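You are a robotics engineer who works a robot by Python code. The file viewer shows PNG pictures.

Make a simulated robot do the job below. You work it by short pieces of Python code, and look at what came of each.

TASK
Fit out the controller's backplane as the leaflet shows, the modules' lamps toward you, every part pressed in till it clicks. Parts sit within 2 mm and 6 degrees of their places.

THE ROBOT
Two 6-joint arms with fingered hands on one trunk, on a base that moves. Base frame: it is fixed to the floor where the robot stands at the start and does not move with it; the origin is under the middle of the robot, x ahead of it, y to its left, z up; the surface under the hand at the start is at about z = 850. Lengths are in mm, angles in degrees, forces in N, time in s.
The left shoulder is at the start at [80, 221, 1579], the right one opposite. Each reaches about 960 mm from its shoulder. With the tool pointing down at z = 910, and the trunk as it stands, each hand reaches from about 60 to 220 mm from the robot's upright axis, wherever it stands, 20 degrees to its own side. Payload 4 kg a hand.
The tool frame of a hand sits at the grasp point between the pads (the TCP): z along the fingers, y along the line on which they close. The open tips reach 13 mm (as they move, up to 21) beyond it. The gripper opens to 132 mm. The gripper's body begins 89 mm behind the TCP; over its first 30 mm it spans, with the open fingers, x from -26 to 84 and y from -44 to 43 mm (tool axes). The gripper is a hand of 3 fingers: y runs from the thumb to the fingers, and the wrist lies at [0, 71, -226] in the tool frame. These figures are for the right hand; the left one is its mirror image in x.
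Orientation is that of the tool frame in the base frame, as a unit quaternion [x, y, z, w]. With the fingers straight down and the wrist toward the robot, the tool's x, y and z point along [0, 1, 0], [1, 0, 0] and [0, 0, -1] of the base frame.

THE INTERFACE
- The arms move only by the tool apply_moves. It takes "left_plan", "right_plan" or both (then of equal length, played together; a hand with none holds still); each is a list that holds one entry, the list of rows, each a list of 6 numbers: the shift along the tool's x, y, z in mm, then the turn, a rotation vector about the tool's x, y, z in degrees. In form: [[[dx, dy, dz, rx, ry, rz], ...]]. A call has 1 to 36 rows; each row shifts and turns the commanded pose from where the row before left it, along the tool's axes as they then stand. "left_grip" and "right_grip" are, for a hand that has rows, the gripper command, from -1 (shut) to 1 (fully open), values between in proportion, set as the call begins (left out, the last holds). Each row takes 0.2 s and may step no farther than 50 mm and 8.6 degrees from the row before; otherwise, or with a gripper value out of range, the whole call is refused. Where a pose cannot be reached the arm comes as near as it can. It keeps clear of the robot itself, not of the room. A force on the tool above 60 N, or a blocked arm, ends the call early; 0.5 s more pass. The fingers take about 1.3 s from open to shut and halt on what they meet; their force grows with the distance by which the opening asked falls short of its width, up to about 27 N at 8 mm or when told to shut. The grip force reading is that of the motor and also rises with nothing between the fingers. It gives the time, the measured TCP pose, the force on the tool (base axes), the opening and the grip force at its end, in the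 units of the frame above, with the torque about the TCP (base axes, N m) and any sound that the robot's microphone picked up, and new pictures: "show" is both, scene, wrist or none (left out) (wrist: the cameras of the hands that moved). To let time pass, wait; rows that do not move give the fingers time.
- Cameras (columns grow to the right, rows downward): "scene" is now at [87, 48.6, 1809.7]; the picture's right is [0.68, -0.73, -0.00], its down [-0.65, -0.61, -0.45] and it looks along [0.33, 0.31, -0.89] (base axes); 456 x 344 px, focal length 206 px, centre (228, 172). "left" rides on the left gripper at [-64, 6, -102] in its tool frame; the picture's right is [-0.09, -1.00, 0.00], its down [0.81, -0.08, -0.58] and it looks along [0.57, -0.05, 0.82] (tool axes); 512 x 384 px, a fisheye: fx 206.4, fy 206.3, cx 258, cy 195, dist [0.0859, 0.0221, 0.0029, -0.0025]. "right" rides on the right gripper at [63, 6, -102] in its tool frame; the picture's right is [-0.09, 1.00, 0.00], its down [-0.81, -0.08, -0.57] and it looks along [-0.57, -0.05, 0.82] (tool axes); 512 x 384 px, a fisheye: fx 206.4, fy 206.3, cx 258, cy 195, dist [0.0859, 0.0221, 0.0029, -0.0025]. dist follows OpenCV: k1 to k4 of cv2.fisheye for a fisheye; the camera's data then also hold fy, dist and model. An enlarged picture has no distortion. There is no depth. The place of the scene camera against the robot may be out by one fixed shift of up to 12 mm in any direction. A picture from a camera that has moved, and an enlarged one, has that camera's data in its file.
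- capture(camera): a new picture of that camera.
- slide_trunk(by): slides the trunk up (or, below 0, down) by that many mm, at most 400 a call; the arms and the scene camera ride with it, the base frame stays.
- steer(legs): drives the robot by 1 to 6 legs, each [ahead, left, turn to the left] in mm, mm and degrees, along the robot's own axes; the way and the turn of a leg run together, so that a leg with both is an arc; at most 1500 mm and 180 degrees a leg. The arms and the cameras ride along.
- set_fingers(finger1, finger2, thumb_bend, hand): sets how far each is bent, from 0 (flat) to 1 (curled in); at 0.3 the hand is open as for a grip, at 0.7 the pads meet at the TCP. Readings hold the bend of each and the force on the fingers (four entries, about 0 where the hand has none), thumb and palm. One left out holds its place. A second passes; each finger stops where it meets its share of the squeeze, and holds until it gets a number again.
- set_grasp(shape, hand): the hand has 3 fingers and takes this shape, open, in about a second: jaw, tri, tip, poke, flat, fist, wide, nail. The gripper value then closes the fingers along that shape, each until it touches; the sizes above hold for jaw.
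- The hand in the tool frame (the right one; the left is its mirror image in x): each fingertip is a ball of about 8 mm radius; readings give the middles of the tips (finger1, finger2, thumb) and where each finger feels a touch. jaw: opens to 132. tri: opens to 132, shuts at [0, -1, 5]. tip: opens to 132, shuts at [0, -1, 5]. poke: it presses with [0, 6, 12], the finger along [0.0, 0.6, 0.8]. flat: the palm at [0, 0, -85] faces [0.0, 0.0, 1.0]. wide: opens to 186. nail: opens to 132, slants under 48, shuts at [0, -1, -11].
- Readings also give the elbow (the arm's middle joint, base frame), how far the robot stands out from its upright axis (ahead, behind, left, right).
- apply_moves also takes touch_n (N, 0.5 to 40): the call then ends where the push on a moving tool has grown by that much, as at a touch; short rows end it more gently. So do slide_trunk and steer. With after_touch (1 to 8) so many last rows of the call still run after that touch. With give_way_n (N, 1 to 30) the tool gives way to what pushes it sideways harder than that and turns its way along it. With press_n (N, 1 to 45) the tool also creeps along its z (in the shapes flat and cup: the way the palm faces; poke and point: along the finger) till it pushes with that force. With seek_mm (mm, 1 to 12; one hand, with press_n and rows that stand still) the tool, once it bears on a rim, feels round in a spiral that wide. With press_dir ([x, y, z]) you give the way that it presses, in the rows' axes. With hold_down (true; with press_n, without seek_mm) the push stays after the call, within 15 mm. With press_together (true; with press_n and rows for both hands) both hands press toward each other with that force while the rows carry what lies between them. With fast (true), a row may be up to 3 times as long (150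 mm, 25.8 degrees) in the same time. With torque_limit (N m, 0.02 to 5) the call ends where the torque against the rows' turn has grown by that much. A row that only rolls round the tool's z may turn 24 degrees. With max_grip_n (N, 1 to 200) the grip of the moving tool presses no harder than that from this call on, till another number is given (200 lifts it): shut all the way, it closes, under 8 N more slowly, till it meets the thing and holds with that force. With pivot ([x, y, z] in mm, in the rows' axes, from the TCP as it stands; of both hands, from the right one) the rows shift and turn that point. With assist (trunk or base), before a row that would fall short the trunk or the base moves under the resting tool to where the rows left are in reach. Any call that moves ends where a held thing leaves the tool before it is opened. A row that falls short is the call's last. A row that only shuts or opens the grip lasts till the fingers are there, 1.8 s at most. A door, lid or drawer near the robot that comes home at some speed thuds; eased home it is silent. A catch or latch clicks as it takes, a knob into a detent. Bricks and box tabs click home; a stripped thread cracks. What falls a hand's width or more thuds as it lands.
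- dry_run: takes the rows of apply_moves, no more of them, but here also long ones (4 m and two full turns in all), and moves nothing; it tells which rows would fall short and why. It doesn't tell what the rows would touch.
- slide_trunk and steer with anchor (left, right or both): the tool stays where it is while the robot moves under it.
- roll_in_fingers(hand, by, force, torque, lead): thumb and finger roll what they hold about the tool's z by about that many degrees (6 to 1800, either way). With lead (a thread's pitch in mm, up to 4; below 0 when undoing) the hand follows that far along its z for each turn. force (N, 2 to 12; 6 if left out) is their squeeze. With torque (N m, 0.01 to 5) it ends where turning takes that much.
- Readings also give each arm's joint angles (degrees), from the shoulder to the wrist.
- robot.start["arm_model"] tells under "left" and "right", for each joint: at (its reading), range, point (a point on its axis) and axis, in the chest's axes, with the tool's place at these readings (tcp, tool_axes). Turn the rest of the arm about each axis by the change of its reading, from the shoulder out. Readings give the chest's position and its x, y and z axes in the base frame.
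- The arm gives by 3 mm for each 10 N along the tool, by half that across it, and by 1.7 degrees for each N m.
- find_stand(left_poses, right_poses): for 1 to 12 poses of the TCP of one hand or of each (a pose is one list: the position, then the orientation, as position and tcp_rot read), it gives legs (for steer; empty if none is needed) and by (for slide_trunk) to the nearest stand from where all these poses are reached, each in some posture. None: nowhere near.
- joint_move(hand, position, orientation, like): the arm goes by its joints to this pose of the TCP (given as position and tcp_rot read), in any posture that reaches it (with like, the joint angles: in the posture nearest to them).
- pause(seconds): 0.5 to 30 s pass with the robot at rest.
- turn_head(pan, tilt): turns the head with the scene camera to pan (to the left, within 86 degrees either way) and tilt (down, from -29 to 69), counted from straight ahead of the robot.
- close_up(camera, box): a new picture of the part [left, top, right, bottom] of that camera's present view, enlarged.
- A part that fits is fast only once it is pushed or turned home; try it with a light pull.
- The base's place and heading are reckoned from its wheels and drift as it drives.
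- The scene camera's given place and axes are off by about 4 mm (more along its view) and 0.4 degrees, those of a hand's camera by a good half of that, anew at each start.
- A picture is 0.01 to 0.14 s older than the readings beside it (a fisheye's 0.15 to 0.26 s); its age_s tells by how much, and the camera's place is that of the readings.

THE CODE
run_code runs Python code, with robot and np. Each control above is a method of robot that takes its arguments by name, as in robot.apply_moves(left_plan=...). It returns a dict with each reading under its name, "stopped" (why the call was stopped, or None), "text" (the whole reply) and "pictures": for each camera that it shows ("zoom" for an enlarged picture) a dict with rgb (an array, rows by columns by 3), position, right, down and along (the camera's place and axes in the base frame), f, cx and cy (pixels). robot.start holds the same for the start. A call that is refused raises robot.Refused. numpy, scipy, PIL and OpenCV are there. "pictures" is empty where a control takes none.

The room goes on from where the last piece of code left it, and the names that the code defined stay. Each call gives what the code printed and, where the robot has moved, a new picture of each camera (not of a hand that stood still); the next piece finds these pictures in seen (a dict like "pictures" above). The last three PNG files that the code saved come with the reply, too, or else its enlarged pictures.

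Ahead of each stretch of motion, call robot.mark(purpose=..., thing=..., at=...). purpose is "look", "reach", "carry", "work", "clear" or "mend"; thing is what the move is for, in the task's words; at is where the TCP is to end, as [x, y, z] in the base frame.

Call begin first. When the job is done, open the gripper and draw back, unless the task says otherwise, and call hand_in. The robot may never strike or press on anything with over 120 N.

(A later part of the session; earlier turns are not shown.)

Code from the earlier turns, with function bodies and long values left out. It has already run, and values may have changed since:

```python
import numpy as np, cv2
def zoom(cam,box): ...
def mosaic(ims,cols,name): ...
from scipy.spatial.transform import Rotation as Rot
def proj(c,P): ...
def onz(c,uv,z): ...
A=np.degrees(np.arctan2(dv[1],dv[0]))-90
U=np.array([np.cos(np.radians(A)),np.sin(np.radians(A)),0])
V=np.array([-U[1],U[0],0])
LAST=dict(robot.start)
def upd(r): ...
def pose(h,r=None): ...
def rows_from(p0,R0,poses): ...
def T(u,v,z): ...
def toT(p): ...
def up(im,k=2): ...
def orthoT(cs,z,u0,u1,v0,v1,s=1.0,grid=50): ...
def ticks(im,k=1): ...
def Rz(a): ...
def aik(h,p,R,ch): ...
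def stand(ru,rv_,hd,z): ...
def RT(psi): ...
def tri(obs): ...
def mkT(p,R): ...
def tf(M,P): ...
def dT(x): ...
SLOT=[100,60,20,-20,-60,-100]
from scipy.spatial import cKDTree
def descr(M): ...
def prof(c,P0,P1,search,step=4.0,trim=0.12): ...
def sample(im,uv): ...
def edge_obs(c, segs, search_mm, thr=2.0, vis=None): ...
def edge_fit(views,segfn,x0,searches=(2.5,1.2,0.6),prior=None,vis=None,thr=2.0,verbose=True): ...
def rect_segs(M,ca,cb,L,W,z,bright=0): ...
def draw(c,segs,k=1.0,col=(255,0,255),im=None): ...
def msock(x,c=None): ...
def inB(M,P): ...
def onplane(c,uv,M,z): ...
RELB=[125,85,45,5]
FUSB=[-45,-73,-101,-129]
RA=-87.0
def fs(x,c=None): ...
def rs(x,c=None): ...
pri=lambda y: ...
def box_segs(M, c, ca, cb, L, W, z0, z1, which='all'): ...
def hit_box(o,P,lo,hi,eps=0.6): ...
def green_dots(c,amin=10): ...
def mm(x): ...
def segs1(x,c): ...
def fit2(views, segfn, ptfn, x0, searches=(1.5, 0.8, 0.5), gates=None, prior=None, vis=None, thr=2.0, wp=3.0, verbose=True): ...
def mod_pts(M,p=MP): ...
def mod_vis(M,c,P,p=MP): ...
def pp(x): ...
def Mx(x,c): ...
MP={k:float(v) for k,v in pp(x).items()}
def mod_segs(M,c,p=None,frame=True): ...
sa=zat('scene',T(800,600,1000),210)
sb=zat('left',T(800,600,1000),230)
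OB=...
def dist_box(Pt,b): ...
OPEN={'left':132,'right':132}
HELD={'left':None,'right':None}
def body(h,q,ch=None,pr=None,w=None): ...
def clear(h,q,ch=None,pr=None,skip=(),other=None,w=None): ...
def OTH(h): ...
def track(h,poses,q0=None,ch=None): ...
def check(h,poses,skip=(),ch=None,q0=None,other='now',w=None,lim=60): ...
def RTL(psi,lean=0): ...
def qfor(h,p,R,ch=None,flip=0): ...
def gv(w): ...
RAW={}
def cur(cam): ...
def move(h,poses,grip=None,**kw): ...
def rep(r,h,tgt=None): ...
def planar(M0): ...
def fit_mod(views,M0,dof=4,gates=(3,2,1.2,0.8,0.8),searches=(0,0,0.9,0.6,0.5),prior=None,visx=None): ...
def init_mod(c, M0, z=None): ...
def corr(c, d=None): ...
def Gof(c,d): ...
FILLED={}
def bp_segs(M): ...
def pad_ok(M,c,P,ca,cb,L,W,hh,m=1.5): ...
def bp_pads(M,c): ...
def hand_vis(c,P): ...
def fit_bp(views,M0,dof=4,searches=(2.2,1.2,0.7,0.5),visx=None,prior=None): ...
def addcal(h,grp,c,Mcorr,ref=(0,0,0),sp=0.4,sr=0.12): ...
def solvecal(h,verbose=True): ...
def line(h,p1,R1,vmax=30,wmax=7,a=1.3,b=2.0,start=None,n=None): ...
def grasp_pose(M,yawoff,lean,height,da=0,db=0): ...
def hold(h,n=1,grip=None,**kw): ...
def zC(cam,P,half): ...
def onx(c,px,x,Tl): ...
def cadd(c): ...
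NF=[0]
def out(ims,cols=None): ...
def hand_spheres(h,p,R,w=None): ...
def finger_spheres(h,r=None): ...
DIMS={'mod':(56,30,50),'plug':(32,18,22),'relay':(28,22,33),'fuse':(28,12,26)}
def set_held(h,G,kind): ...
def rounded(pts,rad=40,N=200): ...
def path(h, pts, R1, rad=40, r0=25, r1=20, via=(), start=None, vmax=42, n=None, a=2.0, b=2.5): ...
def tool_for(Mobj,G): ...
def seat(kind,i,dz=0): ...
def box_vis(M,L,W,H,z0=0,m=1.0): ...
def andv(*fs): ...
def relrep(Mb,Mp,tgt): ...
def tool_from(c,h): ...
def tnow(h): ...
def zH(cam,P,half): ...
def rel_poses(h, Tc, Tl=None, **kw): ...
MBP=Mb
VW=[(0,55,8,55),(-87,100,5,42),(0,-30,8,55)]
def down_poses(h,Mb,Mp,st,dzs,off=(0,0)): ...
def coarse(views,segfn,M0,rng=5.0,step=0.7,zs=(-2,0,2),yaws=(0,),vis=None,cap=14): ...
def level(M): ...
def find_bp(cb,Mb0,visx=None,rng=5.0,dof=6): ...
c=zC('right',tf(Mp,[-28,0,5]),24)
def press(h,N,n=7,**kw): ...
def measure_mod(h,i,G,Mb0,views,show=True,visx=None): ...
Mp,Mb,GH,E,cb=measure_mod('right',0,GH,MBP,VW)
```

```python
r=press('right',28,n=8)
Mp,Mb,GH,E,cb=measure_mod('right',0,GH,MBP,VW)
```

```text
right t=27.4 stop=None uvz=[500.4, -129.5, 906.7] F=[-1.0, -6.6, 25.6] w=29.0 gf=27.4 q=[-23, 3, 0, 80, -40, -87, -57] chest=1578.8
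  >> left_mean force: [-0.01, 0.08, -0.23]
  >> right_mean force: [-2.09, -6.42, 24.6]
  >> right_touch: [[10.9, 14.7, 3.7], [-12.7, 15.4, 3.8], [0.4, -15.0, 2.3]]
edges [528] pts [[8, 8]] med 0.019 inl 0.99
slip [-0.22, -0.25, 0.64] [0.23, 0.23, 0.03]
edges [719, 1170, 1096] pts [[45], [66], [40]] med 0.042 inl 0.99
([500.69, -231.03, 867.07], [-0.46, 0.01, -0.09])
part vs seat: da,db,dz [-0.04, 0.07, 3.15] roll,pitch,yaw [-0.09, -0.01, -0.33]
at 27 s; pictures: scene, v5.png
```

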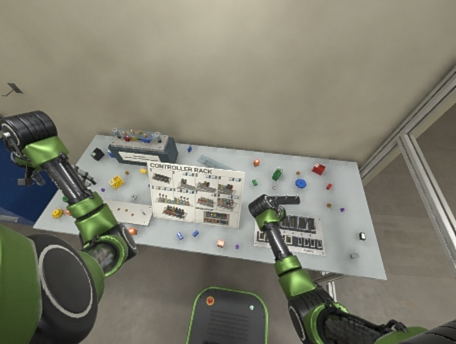

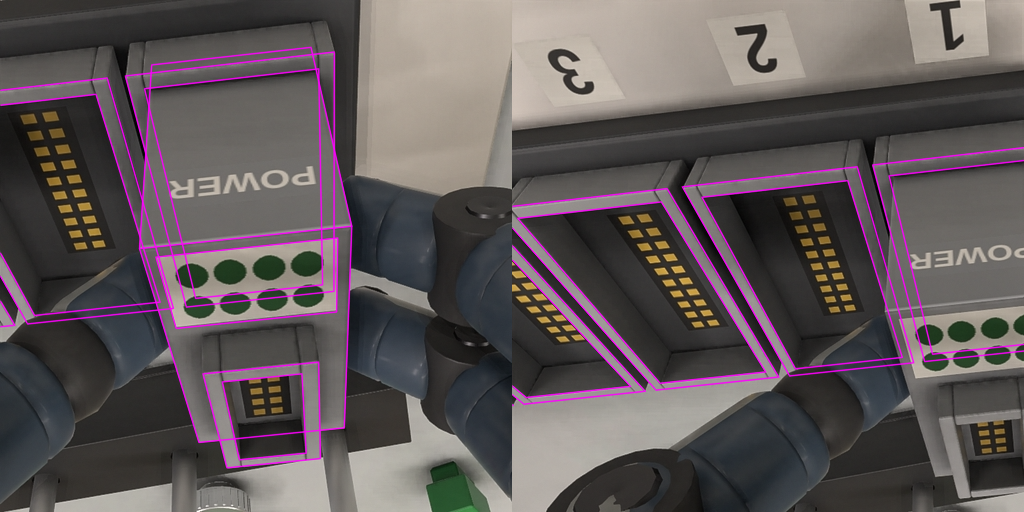

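```python
a=zC('right',T(761,-176,868),32); b=zC('right',T(835,-398,868),40); 
cur('left'); l1=zC('left',T(603,676,865),32)
s=zC('right',tf(Mb,[-30,100,10]),22)
out([a['rgb'],b['rgb'],l1['rgb']])
pc=zC('right',tf(Mb,[-20,150,-8]),50); out([ticks(up(pc['rgb'],1.5),1.5),ticks(up(s['rgb'],1.5),1.5)])
```

```text
at 27 s; pictures: v6.png, v7.png
```

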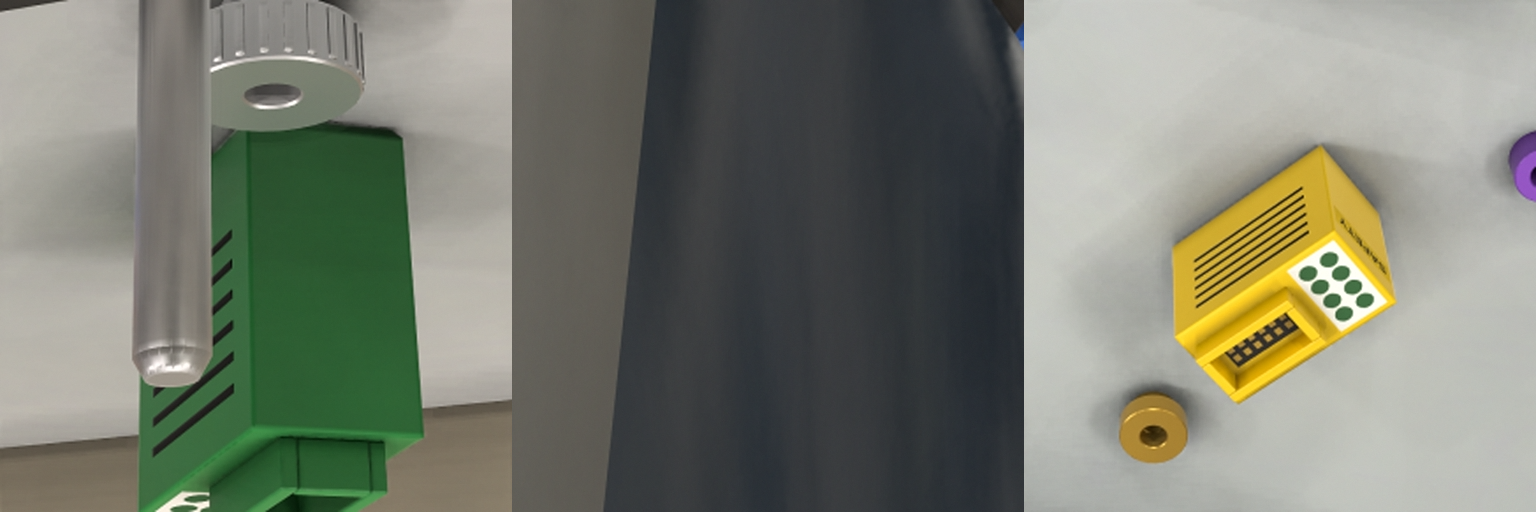

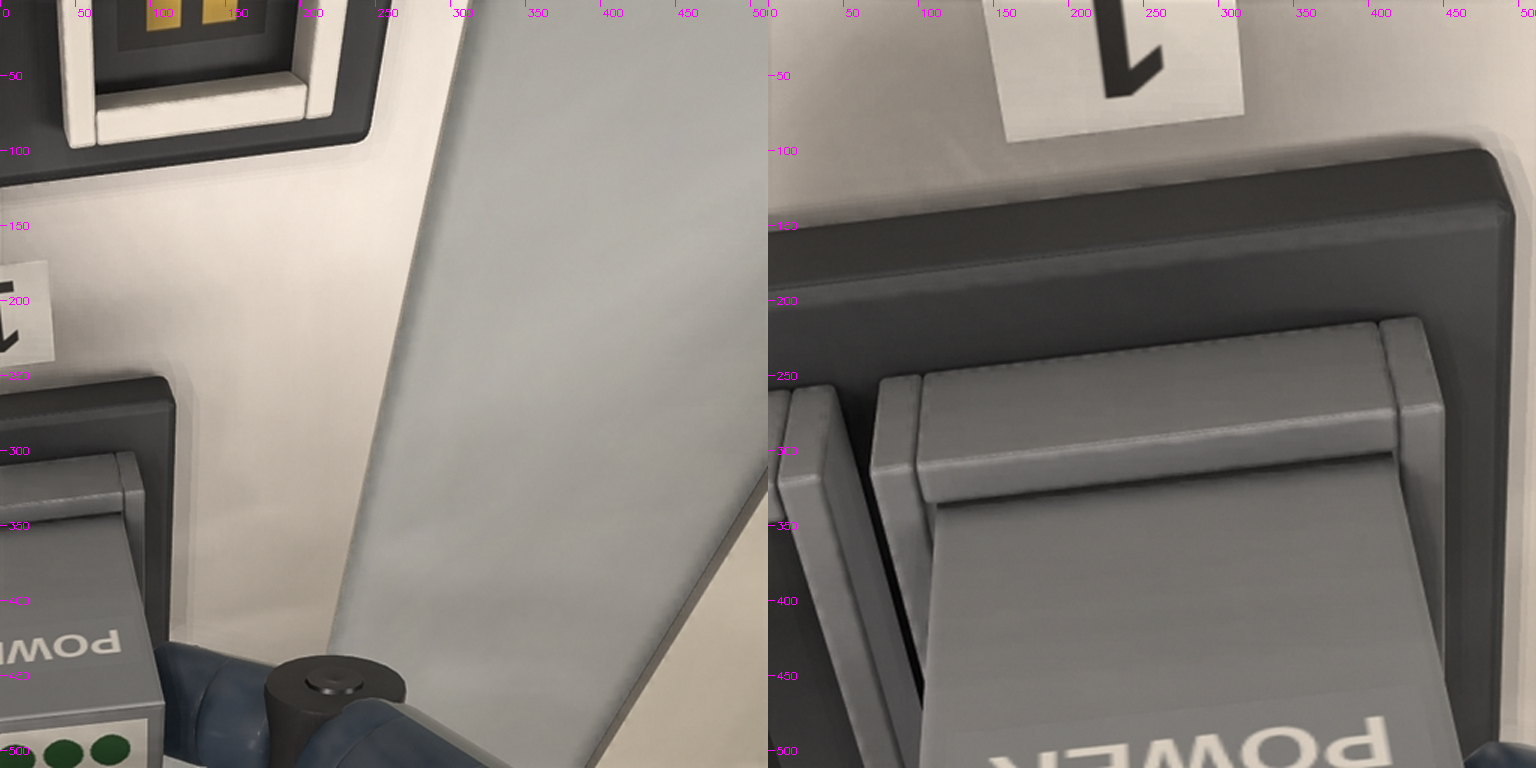

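```python
def pull(h,N=4,n=5):
    d=pose(h)[1].T@np.array([0,0,1.])
    r=upd(robot.apply_moves(**{h+'_plan':[[[0.]*6]*n]},press_n=N,press_dir=[float(x) for x in d])); rep(r,h); return r
robot.mark(purpose='work',thing='light pull on the grey module',at=pose('right')[0].round().tolist())
r=pull('right')
def seat(kind,i,dz=0):
    return mkT({'m':lambda:[0,SLOT[i],2.85+dz],'r':lambda:[RA,RELB[i],-0.3+dz],'f':lambda:[RA,FUSB[i],-0.3+dz],'p':lambda:[9,SLOT[i],51.9+dz]}[kind](),np.eye(3))
Mp,Mb,GH,E,cb=measure_mod('right',0,GH,MBP,VW)
k=1.7
for nm,a,b in [('box top FL',(208,343),(707,337)),('box bot FL',(279,439),(691,188)),('box top FR',(579,381),(163,237)),('box top BR',(618,280),(164,366)),('plate FL',(222,320),(675,370)),('knob L',(249,229),(603,501)),('knob R',(513,257),(200,439)),('acrylic FL',(226,264),(644,447))]:
    P,e=tri([(sa,np.array(a)/k),(sb,np.array(b)/k)]); print(nm,toT(P),np.round(e[0],1))
```

```text
right t=28.8 stop=None uvz=[500.5, -130.1, 909.2] F=[0.9, -2.0, -12.5] w=27.6 gf=27.1 q=[-23, 3, 0, 81, -40, -89, -58] chest=1578.9
  >> left_mean force: [-0.12, -0.18, 0.15]
  >> right_mean force: [-0.63, -2.51, 0.07]
  >> right_touch: [[11.3, 14.5, 5.3], [-11.6, 15.2, 5.4], [0.0, -14.8, 2.4]]
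edges [424] pts [[8, 6]] med 0.099 inl 0.87
slip [3.74, 1.16, -1.67] [0.51, -2.83, 0.35]
edges [783, 1197, 1110] pts [[53], [71], [50]] med 0.038 inl 0.99
([500.91, -230.13, 867.68], [-0.48, -0.16, -0.14])
part vs seat: da,db,dz [3.74, 1.18, 1.68] roll,pitch,yaw [0.43, -1.98, 0.12]
box top FL [729.2 731.  998.5] 2.6
box bot FL [732.9 734.4 858.4] 2.9
box top FR [735.  413.3 992.1] 1.4
box top BR [848.1 412.9 994.2] 2.3
plate FL [ 738.1  712.2 1019.7] 2.4
knob L [ 785.6  681.4 1079.2] 1.4
knob R [ 788.4  463.2 1075.3] 1.8
acrylic FL [ 763.4  700.  1058.1] 0.2
at 29 s; pictures: scene, right, v8.png
```

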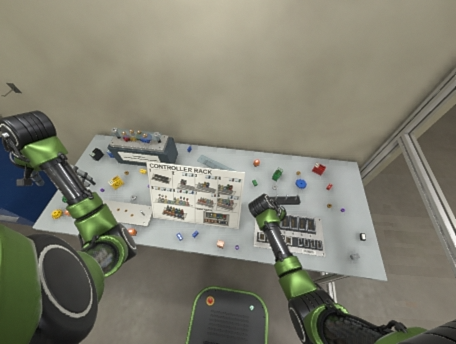

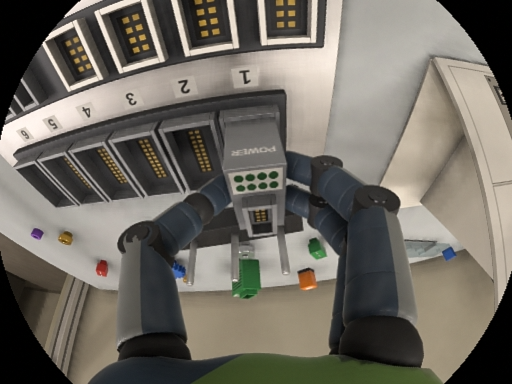

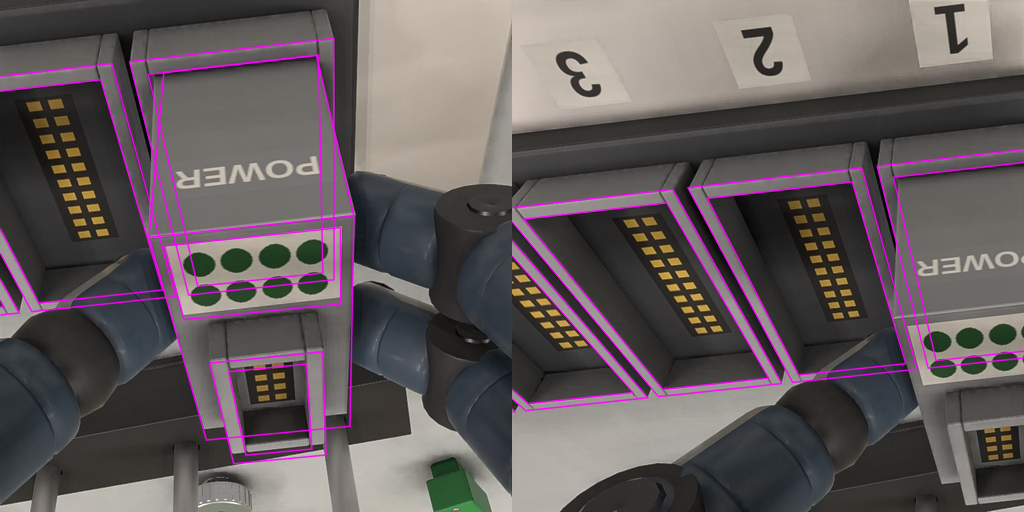

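```python
def find_mod(c,M0,dof=6,visx=None,rng=4.0):
    vx=andv(hand_vis,visx) if visx else hand_vis
    # lamp dots: best shift in the top plane
    d,_=green_dots(c); M1=M0
    if len(d)>=4:
        Q=onplane(c,d,M0,MP['H'])[:,:2]; Dm=inB(M0,mod_pts(M0)[0][0])[:,:2]; best=(-1,None)
        for q in Q:
            for m in Dm:
                s=q-m
                if np.hypot(*s)>rng*3: continue
                dd=cKDTree(Q).query(Dm+s)[0]; sc=np.exp(-(dd/1.2)**2).sum()-0.01*np.hypot(*s)
                if sc>best[0]: best=(sc,s)
        if best[0]>2.5: M1=M0@dT([*best[1],0,0,0,0])
    M1=fit_mod([c],M1,dof=4,gates=(2.2,1.5),searches=(0,0),visx=vx,prior=lambda y:np.r_[y[:2]*0.01,y[2]*0.05,y[3]*0.02])
    return fit_mod([c],M1,dof=dof,gates=(1.2,1,0.8,0.6),searches=(1.1,0.8,0.6,0.45),visx=vx)
c=zC('right',tf(Mb@seat('m',0),[0,0,30]),46); Mp=find_mod(c,Mb@seat('m',0)); relrep(Mb,Mp,seat('m',0)); out([draw(c,mod_segs(Mp,c))])
OB['sample']=(792,573,0,122,324,996); OB['sample1']=(792,573,0,106,292,1018); OB['sample2']=(790,573,0,56,262,1082)
OB['gray_in']=(501,-130,0,56,30,928)
def near(d,lim=60): return {k:round(v) for k,v in d.items() if v<lim}
Rb=RTL(180,-14); pb_=T(805,788,857+33)-Rb@[0,0,4.5]; Rk=RTL(163.3,15); pk=T(771,872,857+33)-Rk@[0,0,4.5]
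for z in (1460,1420,1380):
  for ru,rv_,hd in [(200,600,0),(200,560,10),(180,560,15),(170,600,15),(150,600,20),(200,520,20)]:
    ch=stand(ru,rv_,hd,z); s=f'{z} {ru},{rv_},{hd}: '
    for h,p,R,fl,sk in (('left',pb_,Rb,1,'blue'),('right',pk,Rk,0,'black')):
        for dz in (0,70):
            qs,D=aik(h,p+[0,0,dz],R,ch)
            if not qs: s+=f' {h[0]} far {D:.0f}'; continue
            q=qs[fl]; s+=f' {h[0]} D{D:.0f} {q[[3,4,5,6]].round().astype(int).tolist()}'
            if dz==0: s+=str(near(clear(h,q,ch,(p,R),(sk,'table'),w=85),35))
    print(s)
```

```text
edges [0] pts [[8, 8]] med 0.074 inl 0.94
edges [560] pts [[8, 8]] med 0.038 inl 1.0
part vs seat: da,db,dz [0.19, 0.05, 0.88] roll,pitch,yaw [-0.8, 1.31, -0.37]
1460 200,600,0:  l D574 [87, -165, 59, -1]{'sample': 33} l D534 [97, -166, 70, 2] r D705 [36, -38, -55, -94]{'blue': 33, 'sample': 29} r D673 [54, -33, -66, -104]
1460 200,560,10:  l D607 [77, -162, 57, -5]{'sample': 33} l D570 [88, -164, 68, -2] r D700 [40, -38, -58, -92]{'blue': 33, 'sample': 29} r D668 [57, -34, -70, -101]
1460 180,560,15:  l D640 [67, -162, 54, -6]{'sample': 33} l D605 [78, -164, 65, -2] r D694 [44, -38, -59, -93]{'blue': 33, 'sample': 29} r D661 [59, -34, -70, -102]
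1460 170,600,15:  l D647 [65, -165, 52, -1]{'sample': 33} l D612 [76, -167, 63, 2] r D673 [54, -35, -61, -100]{'blue': 33, 'sample': 29} r D639 [67, -32, -71, -107]
1460 150,600,20:  l D681 [50, -164, 46, -3]{'sample': 33} l D648 [64, -167, 58, 1] r D667 [57, -34, -61, -101]{'blue': 33, 'sample': 29} r D633 [69, -31, -71, -108]
1460 200,520,20:  l D645 [65, -159, 54, -11]{'sample': 33} l D610 [77, -161, 65, -6] r D694 [44, -39, -62, -89]{'blue': 33, 'sample': 29} r D662 [59, -36, -72, -98]
1420 200,600,0:  l D551 [93, -166, 65, 1]{'sample': 33} l D515 [101, -167, 76, 4] r D686 [48, -34, -62, -100]{'blue': 33, 'sample': 29} r D658 [61, -32, -72, -107]
1420 200,560,10:  l D586 [84, -164, 63, -3]{'sample': 33} l D552 [92, -165, 74, 0] r D681 [51, -36, -65, -97]{'blue': 33, 'sample': 29} r D652 [63, -33, -75, -104]
1420 180,560,15:  l D620 [74, -163, 60, -4]{'sample': 33} l D588 [83, -165, 71, 0] r D674 [54, -35, -66, -99]{'blue': 33, 'sample': 29} r D645 [65, -33, -75, -106]
1420 170,600,15:  l D626 [72, -166, 58, 1]{'sample': 33} l D595 [81, -168, 69, 4] r D653 [62, -33, -67, -104]{'blue': 33, 'sample': 29} r D623 [73, -31, -76, -110]
1420 150,600,20:  l D662 [59, -166, 53, 0]{'sample': 33} l D632 [70, -167, 64, 3] r D647 [65, -32, -67, -106]{'blue': 33, 'sample': 29} r D617 [75, -30, -77, -112]
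1420 200,520,20:  l D624 [72, -161, 61, -8]{'sample': 33} l D593 [82, -162, 71, -4] r D675 [53, -37, -68, -95]{'blue': 33, 'sample': 29} r D646 [65, -35, -78, -102]
1380 200,600,0:  l D529 [98, -167, 71, 2]{'sample': 33} l D498 [105, -167, 82, 5] r D669 [56, -33, -68, -105]{'blue': 33, 'sample': 29} r D644 [66, -31, -77, -111]
1380 200,560,10:  l D566 [89, -164, 70, -1]{'sample': 33} l D536 [96, -165, 80, 2] r D663 [58, -34, -71, -102]{'blue': 33, 'sample': 29} r D638 [68, -33, -80, -108]
1380 180,560,15:  l D601 [79, -164, 66, -2]{'sample': 33} l D573 [87, -165, 76, 1] r D657 [61, -34, -71, -103]{'blue': 33, 'sample': 29} r D632 [70, -32, -80, -109]
1380 170,600,15:  l D608 [77, -167, 64, 3]{'sample': 33} l D580 [85, -168, 74, 5] r D635 [69, -32, -72, -108]{'blue': 33, 'sample': 29} r D609 [77, -30, -81, -113]
1380 150,600,20:  l D644 [66, -167, 60, 2]{'sample': 33} l D618 [74, -168, 70, 4] r D629 [71, -31, -73, -109]{'blue': 33, 'sample': 29} r D602 [79, -30, -82, -114]
1380 200,520,20:  l D606 [78, -162, 67, -6]{'sample': 33} l D578 [86, -163, 77, -3] r D658 [61, -35, -74, -99]{'blue': 33, 'sample': 29} r D632 [70, -34, -83, -105]
at 29 s; pictures: v9.png
```

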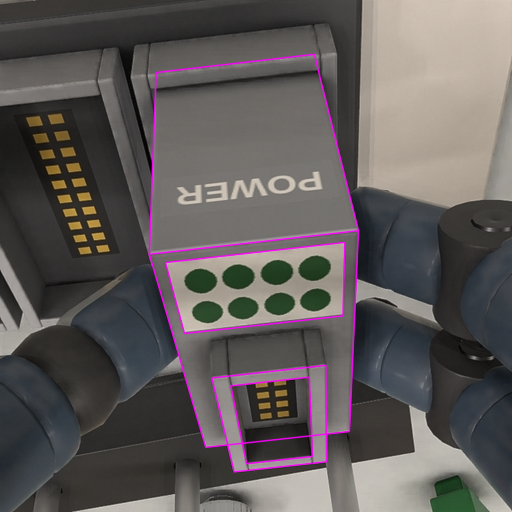

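```python
cur('scene'); print(proj(RAW['scene'],np.array([T(362,927,0),T(362,927,400),T(320,1000,0)])))
a=zoom('scene',[0,170,170,298]); b=zoom('left',[340,60,512,330]); c=zoom('left',[200,0,420,130])
out([ticks(up(a['rgb'],1.5),1.5),ticks(b['rgb']),ticks(c['rgb'])]); ZL=[a,b,c]
for lean in (-10,-14):
 Rb=RTL(180,lean); pb_=T(805,788,857+33)-Rb@[0,0,4.5]
 for z in (1400,):
  for ru,rv_,hd in [(60,720,0),(60,760,0),(90,720,0),(40,760,10),(40,720,10),(70,700,10)]:
    ch=stand(ru,rv_,hd,z); s=f'{lean} {z} {ru},{rv_},{hd}: '
    for h,p,R,fl,sk in (('left',pb_,Rb,0,'blue'),('right',pk,Rk,0,'black')):
        for dz in (0,70):
            qs,D=aik(h,p+[0,0,dz],R,ch)
            if not qs: s+=f' {h[0]} far {D:.0f}'; continue
            q=qs[fl]; s+=f' {h[0]} D{D:.0f} {q[[3,4,5,6]].round().astype(int).tolist()}'
            if dz==0: s+=str(near(clear(h,q,ch,(p,R),(sk,'table'),w=85),35))
    print(s)
```

```text
[[123.  256.9]
 [ 97.9 244.1]
 [112.5 261. ]]
-10 1400 60,720,0:  l D670 [56, 1, -53, -166]{'sample': 33} l D643 [66, 1, -64, -166] r D705 [36, -27, -50, -115]{'blue': 33, 'sample': 29} r D680 [51, -23, -62, -122]
-10 1400 60,760,0:  l D677 [52, -2, -52, -161]{'sample': 33} l D651 [63, -2, -63, -162] r D687 [48, -23, -54, -122]{'blue': 33, 'sample': 29} r D661 [59, -20, -65, -127]
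-10 1400 90,720,0:  l D643 [66, 0, -57, -165]{'sample': 33} l D615 [75, 0, -68, -165] r D682 [50, -26, -57, -117]{'blue': 33, 'sample': 29} r D656 [61, -23, -67, -123]
-10 1400 40,760,10:  l far 732 l D708 [34, -2, -49, -162] r D666 [57, -22, -57, -124]{'blue': 33, 'sample': 29} r D639 [68, -20, -68, -129]
-10 1400 40,720,10:  l far 725 l D700 [40, 1, -52, -166] r D684 [49, -25, -55, -119]{'blue': 33, 'sample': 29} r D657 [61, -22, -66, -124]
-10 1400 70,700,10:  l D694 [43, 2, -48, -168]{'sample': 33} l D669 [56, 2, -60, -167] r D670 [55, -26, -59, -117]{'blue': 33, 'sample': 29} r D644 [66, -24, -69, -122]
-14 1400 60,720,0:  l D669 [56, 6, -52, -168]{'sample': 33} l D642 [66, 5, -63, -166] r D705 [36, -27, -50, -115]{'blue': 33, 'sample': 29} r D680 [51, -23, -62, -122]
-14 1400 60,760,0:  l D676 [53, 3, -51, -163]{'sample': 33} l D649 [64, 2, -62, -162] r D687 [48, -23, -54, -122]{'blue': 33, 'sample': 29} r D661 [59, -20, -65, -127]
-14 1400 90,720,0:  l D642 [66, 5, -56, -166]{'sample': 33} l D614 [75, 5, -67, -165] r D682 [50, -26, -57, -117]{'blue': 33, 'sample': 29} r D656 [61, -23, -67, -123]
-14 1400 40,760,10:  l far 730 l D706 [36, 3, -49, -163] r D666 [57, -22, -57, -124]{'blue': 33, 'sample': 29} r D639 [68, -20, -68, -129]
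-14 1400 40,720,10:  l far 723 l D699 [41, 6, -52, -168] r D684 [49, -25, -55, -119]{'blue': 33, 'sample': 29} r D657 [61, -22, -66, -124]
-14 1400 70,700,10:  l D694 [44, 8, -47, -170]{'sample': 33} l D668 [57, 6, -59, -168] r D670 [55, -26, -59, -117]{'blue': 33, 'sample': 29} r D644 [66, -24, -69, -122]
at 29 s; pictures: none, as the robot has not moved
```

```python
def out(ims,cols=None):
    NF[0]+=1; cols=cols or len(ims)
    while cols>1 and cols*max(i.shape[1] for i in ims)>2000: cols-=1
    mosaic(ims,cols,f'v{NF[0]}.png')
out([ticks(up(ZL[0]['rgb'],1.4),1.4),ticks(ZL[1]['rgb']),ticks(ZL[2]['rgb'])])
```

```text
at 29 s; pictures: v11.png
```

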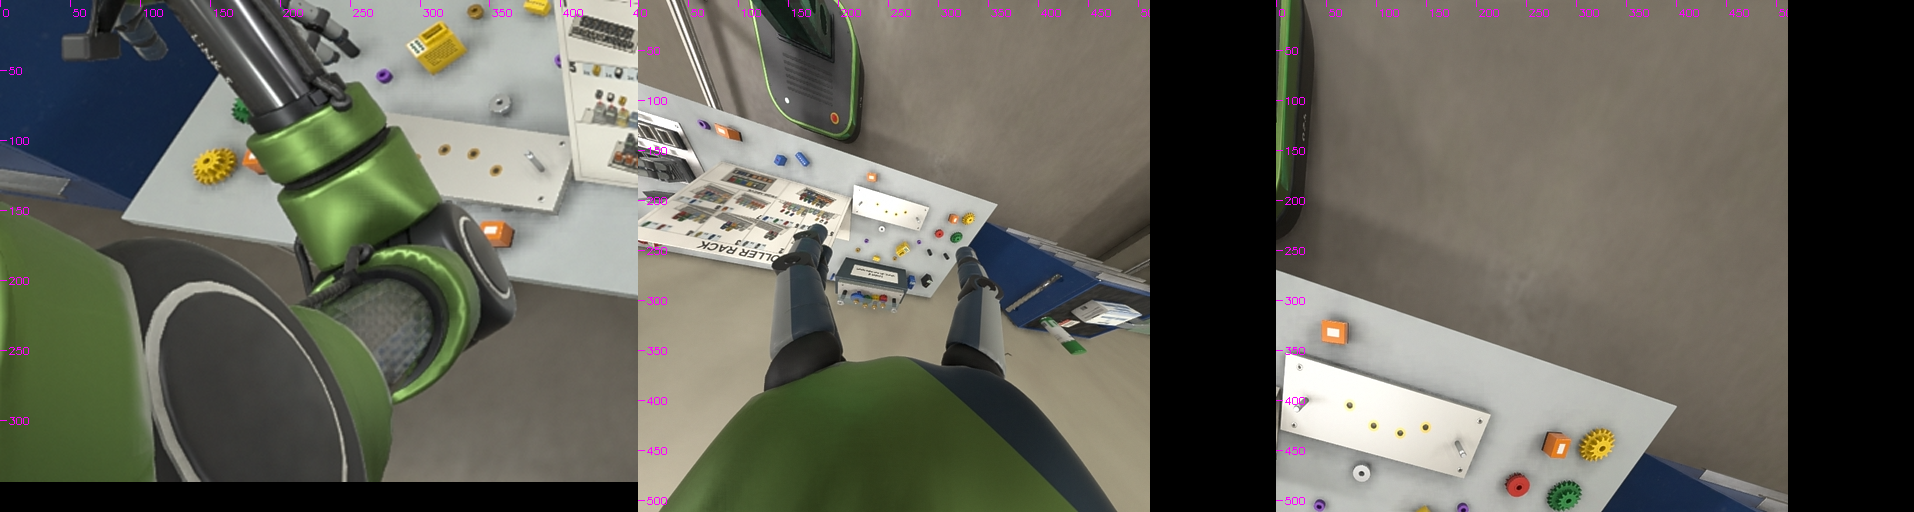

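```python
FILLED[('m',0)]=(seat('m',0),'mod'); HELD['right']=None
OB['cab']=(700,1500,0,620,700,1200)
def both(pl,pr,gl=None,gr=None,**kw):
    a=dict(left_plan=[rows_from(*pose('left'),pl)],right_plan=[rows_from(*pose('right'),pr)])
    if gl is not None: a['left_grip']=gv(gl); OPEN['left']=gl
    if gr is not None: a['right_grip']=gv(gr); OPEN['right']=gr
    r=upd(robot.apply_moves(**a,**kw)); rep(r,'left',pl[-1]); rep(r,'right',pr[-1]); return r
def check2(pl,pr,skip=(),ch=None,ql=None,qr=None,wl=None,wr=None):
    Ql,_=track('left',pl,ql,ch); Qr,_=track('right',pr,qr,ch)
    check('left',pl,skip,ch,ql,[body('right',q,ch,p,wr) for q,p in zip(Qr,pr)],w=wl); check('right',pr,skip,ch,qr,None,w=wr); return Ql,Qr
def robot_T():
    x,y,hd=LAST['robot x, y, heading']; t=toT(np.array([x,y,0.])); return t[0],t[1],hd-A
def check_drive(way,ql,qr,z,skip=(),lim=70):
    res={}
    for a,b in zip(way[:-1],way[1:]):
        for k in np.linspace(0,1,25):
            s=np.array(a)+(np.array(b)-a)*k; ch=stand(s[0],s[1],s[2],s[3] if len(s)>3 else z)
            for h,q in (('left',ql),('right',qr)):
                for kk,v in clear(h,q,ch,skip=skip).items():
                    if v<res.get((h[0],kk),(lim,))[0]: res[(h[0],kk)]=(round(v),s.round().tolist())
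    print(res)
p0,R0=pose('right'); pr=[(p0,R0)]+path('right',[p0+[0,0,120],T(520,-150,1255)],RTL(150,15),rad=60,r0=50,r1=0)
n=len(pr); pl=path('left',[T(570,140,1262)],RTL(200,-10),r0=0,r1=0,n=n)
OPEN['right']=85; OPEN['left']=85
Ql,Qr=check2(pl,pr)
print(robot_T())
check_drive([(0,0,0,1577),(70,740,0,1577),(70,740,0,1400)],Ql[-1],Qr[-1],0)
rows=dict(left_plan=[rows_from(*pose('left'),pl)],right_plan=[rows_from(*pose('right'),pr)]); print(np.abs(np.array(rows['left_plan'][0])).max(0)); print(robot.dry_run(**rows)['text'])
```

```text
left rows 12 bad [] end q [-9.0, 21.0, 0.0, 120.0, -12.0, -101.0, -153.0] minmargin 2.1 {}
right rows 12 bad [] end q [-9.0, 13.0, 0.0, 130.0, -15.0, -103.0, -144.0] minmargin 12.4 {'pins': (51, 0), 'plate': (12, 0), 'table': (37, 0), 'gray_in': (26, 0)}
(np.float64(-2.0860058748705375), np.float64(-1.2564153334011818), np.float64(-0.46015441278295555))
{('r', 'leaf'): (70, [70.0, 740.0, 0.0, 1400.0])}
[46.3 44.3  6.3  0.8  0.9  8.9]
every row is in reach
left fingertips at the last pose, as now bent (base frame): [[302.0, 413.0, 1255.0], [323.0, 401.0, 1259.0], [388.0, 536.0, 1258.0]]
right fingertips at the last pose, as now bent (base frame): [[476.0, 202.0, 1250.0], [472.0, 224.0, 1256.0], [514.0, 219.0, 1256.0]]
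at 29 s; pictures: scene
```

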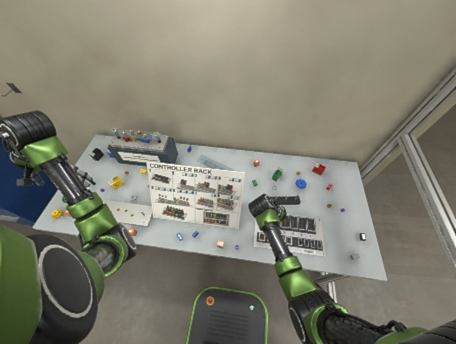

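```python
n=13
pr=[(p0,R0)]+path('right',[p0+[0,0,120],T(520,-150,1255)],RTL(150,15),rad=60,r0=50,r1=0,n=n-1)
pl=path('left',[T(580,140,1258)],RTL(200,-10),r0=0,r1=0,n=n)
check2(pl,pr)
robot.mark(purpose='clear',thing='grey module',at=T(520,-150,1255).round().tolist())
r=both(pl,pr,gl=88,gr=88)
def drive_to(ways):
    u,v,hd=robot_T(); legs=[]
    for w in ways:
        d=np.array([w[0]-u,w[1]-v]); a=np.radians(hd); legs.append([float(d[0]*np.cos(a)+d[1]*np.sin(a)),float(-d[0]*np.sin(a)+d[1]*np.cos(a)),float(w[2]-hd) if len(w)>2 else 0.0])
        u,v=w[0],w[1]; hd=w[2] if len(w)>2 else hd
    r=upd(robot.steer(legs=legs)); print('legs',np.round(legs).tolist(),'stop',r['stopped'],'t',r['clock'],'at',np.round(robot_T(),1)); return r
if not r['stopped']:
    robot.mark(purpose='reach',thing='black and blue modules',at=T(771,872,895).round().tolist())
    r=drive_to([(70,740)])
```

```text
left rows 13 bad [] end q [-9.0, 22.0, 0.0, 118.0, -12.0, -100.0, -153.0] minmargin 2.3 {}
right rows 13 bad [] end q [-9.0, 13.0, 0.0, 130.0, -15.0, -103.0, -144.0] minmargin 12.4 {'pins': (51, 0), 'plate': (12, 0), 'table': (37, 0), 'gray_in': (26, 0)}
left t=33.4 stop=None uvz=[580.3, 137.7, 1257.7] F=[0.4, 0.5, 0.4] w=88.7 gf=0.1 q=[-9, 22, 0, 118, -12, -100, -153] chest=1576.8 err=[0.3, -2.3, -0.3] rot=0.15
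right t=33.4 stop=None uvz=[519.8, -149.7, 1258.6] F=[0.1, -0.2, -0.6] w=89.0 gf=0.0 q=[-10, 13, 0, 132, -15, -103, -144] chest=1576.8 err=[-0.2, 0.3, 3.6] rot=0.41
legs [[66.0, 742.0, 0.0]] stop None t 37.4 at [ 63.5 722.5  -0.4]
at 37 s; pictures: scene, right, left
```

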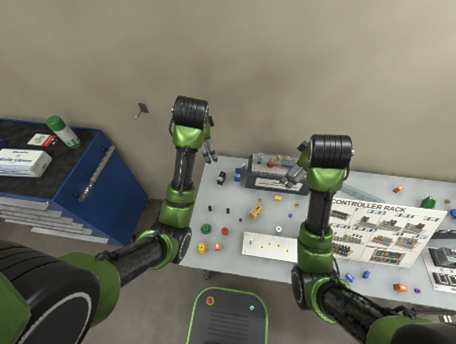

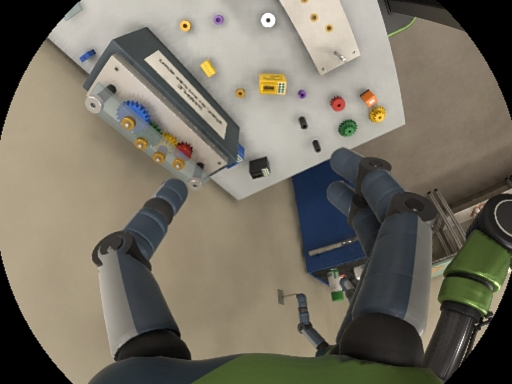

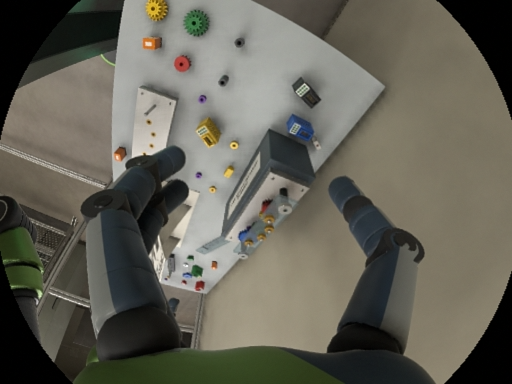

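```python
for k in ('left','right','scene'): cur(k)
a=zoom('left',[280,105,350,175]); b=zoom('left',[170,200,270,300]); c=zoom('right',[50,0,150,100]); d=zoom('scene',[340,165,440,240])
out([x['rgb'] for x in (a,b,c)]+[up(d['rgb'],1.1)],2); ZF=a
tl=[zoom('scene',[x0,y0,x0+76,y0+57]) for x0 in (165,230,295,360) for y0 in (135,185,235)]
out([orthoT(tl,855,290,1000,0,1050,1.3)])
```

```text
at 37 s; pictures: v12.png, v13.png
```

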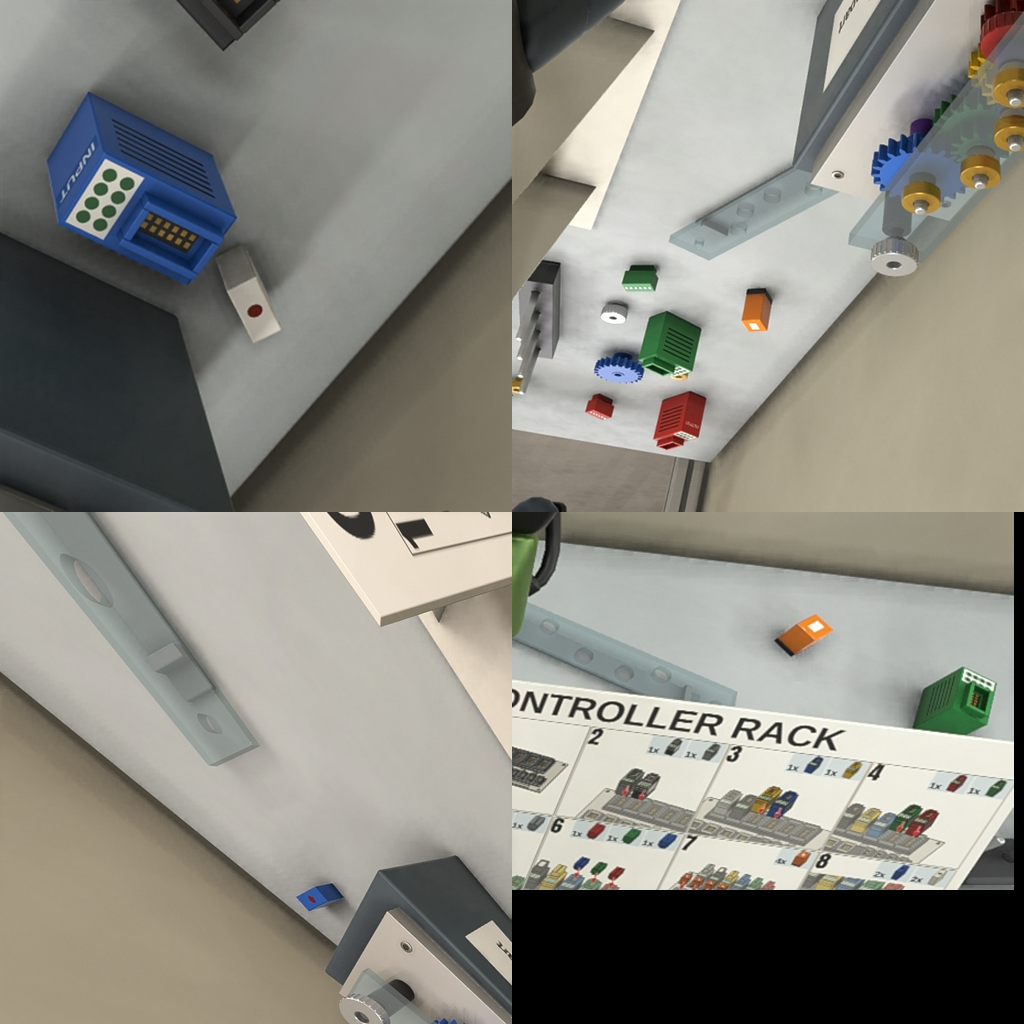

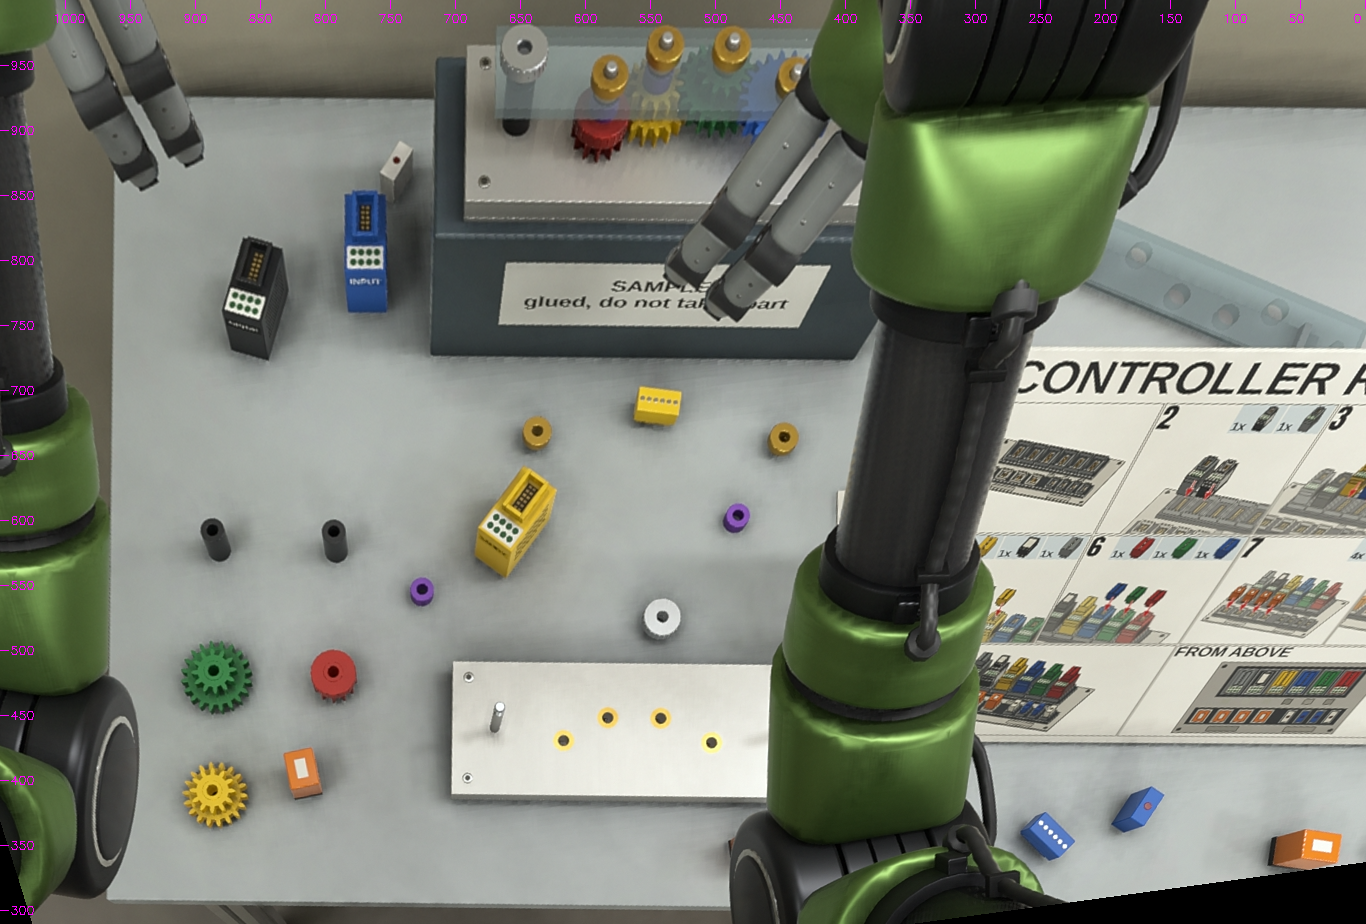

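```python
TO=U*(-7)+V*(-21)
ZM=856.7
OB['wfuse']=(868,768,-30,28,12,882)
cbl=zC('left',T(800,788,885),55); cbk=zC('left',T(770,872,885),55)
Mblue=init_mod(cbl,mkT(T(800,788,ZM),Rz(A+0))); Mblue=find_mod(cbl,Mblue,dof=4); print(descr(Mblue))
Mblack=init_mod(cbk,mkT(T(770,872,ZM),Rz(A+343))); Mblack=find_mod(cbk,Mblack,dof=4); print(descr(Mblack))
cyl=zC('left',T(600,676,885),55); Myel=find_mod(cyl,init_mod(cyl,mkT(T(600,676,ZM),Rz(A+324))),dof=4); print(descr(Myel))
cyr=zC('right',T(600,676,885),55); Myel2=find_mod(cyr,init_mod(cyr,mkT(T(600,676,ZM),Rz(A+324))),dof=4); print(descr(Myel2))
ckr=zC('right',T(770,872,885),55); Mblack2=find_mod(ckr,init_mod(ckr,mkT(T(770,872,ZM),Rz(A+343))),dof=4); print(descr(Mblack2))
out([draw(cbl,mod_segs(Mblue,cbl)),draw(cbk,mod_segs(Mblack,cbk)),draw(ckr,mod_segs(Mblack2,ckr))])
print(toT(onz(ZF,[(253,310)],880)),toT(onz(ZF,[(228,290),(256,277),(280,331),(254,343)],880)))
print(robot_T(),toT(pose('left')[0]),toT(pose('right')[0]))
```

```text
dots 8 yaw -0.1
edges [0] pts [[8, 12]] med 0.025 inl 1.0
edges [538] pts [[8, 12]] med 0.078 inl 0.86
([802.68, 792.4, 855.71], [-0.1, 0.0, 0.0])
dots 8 yaw 0.9
edges [0] pts [[8, 12]] med 0.023 inl 1.0
edges [470] pts [[8, 12]] med 0.061 inl 0.83
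([769.03, 874.68, 854.56], [-16.16, 0.0, 0.0])
dots 8 yaw -0.4
edges [0] pts [[8, 5]] med 0.019 inl 1.0
edges [537] pts [[8, 5]] med 0.067 inl 0.81
([602.34, 681.81, 856.28], [-36.45, 0.0, 0.0])
dots 8 yaw -0.5
edges [0] pts [[8, 12]] med 0.051 inl 0.98
edges [560] pts [[8, 12]] med 0.075 inl 0.91
([600.93, 682.02, 857.45], [-36.56, 0.0, 0.0])
dots 8 yaw 0.8
edges [0] pts [[8, 6]] med 0.021 inl 1.0
edges [333] pts [[8, 6]] med 0.071 inl 0.85
([767.98, 875.14, 856.65], [-16.57, 0.0, 0.0])
[[872.2 769.3 880. ]] [[858.  772.3 880. ]
 [864.3 781.6 880. ]
 [887.8 766.2 880. ]
 [881.9 757.2 880. ]]
(np.float64(70.47136392273617), np.float64(743.4986338822985), np.float64(-0.3601544127829541)) [ 650.5  887.  1257.6] [ 587.3  598.3 1257.9]
at 37 s; pictures: v14.png
```

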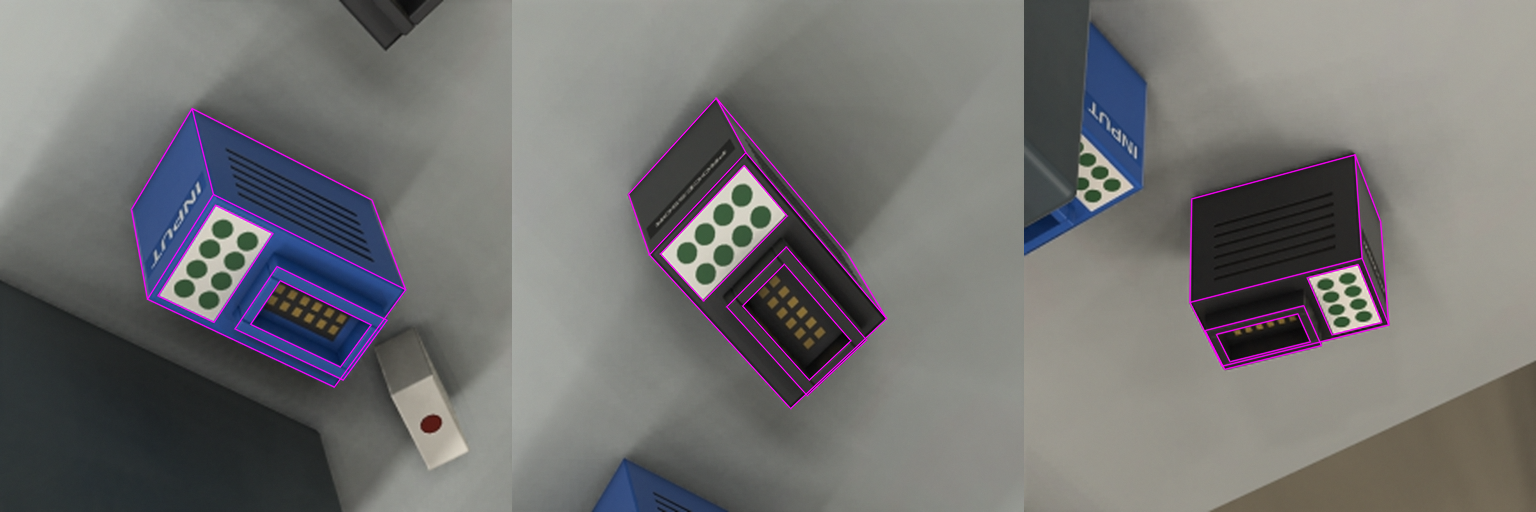

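```python
ims=[]; TV={}
for h in ('left','right'):
    Tl=tnow(h)
    for i,t in enumerate(LAST[h+'_fingertips']):
        c=zC(h,tf(Tl,t),17); TV[h,i]=c; im=ticks(c['rgb']); P=tf(Tl,t); q=proj(c,P); rr=8*c['f']/np.linalg.norm(P-c['position'])
        cv2.circle(im,tuple(np.round(q).astype(int)),int(rr),(255,0,255),1); ims.append(im); print(h,i,t,q,round(rr))
out(ims,3)
```

```text
left 0 [-11.4, 52.7, 5.3] [274.  269.5] 93
left 1 [12.5, 52.7, 5.4] [268.5 258.2] 100
left 2 [0.8, -52.6, 4.5] [243.3 259.1] 100
right 0 [11.8, 51.3, 4.6] [227.5 292.3] 94
right 1 [-11.8, 51.1, 5.7] [233.6 279.6] 100
right 2 [0.2, -53.4, 3.7] [273.  280.7] 98
at 37 s; pictures: v15.png
```

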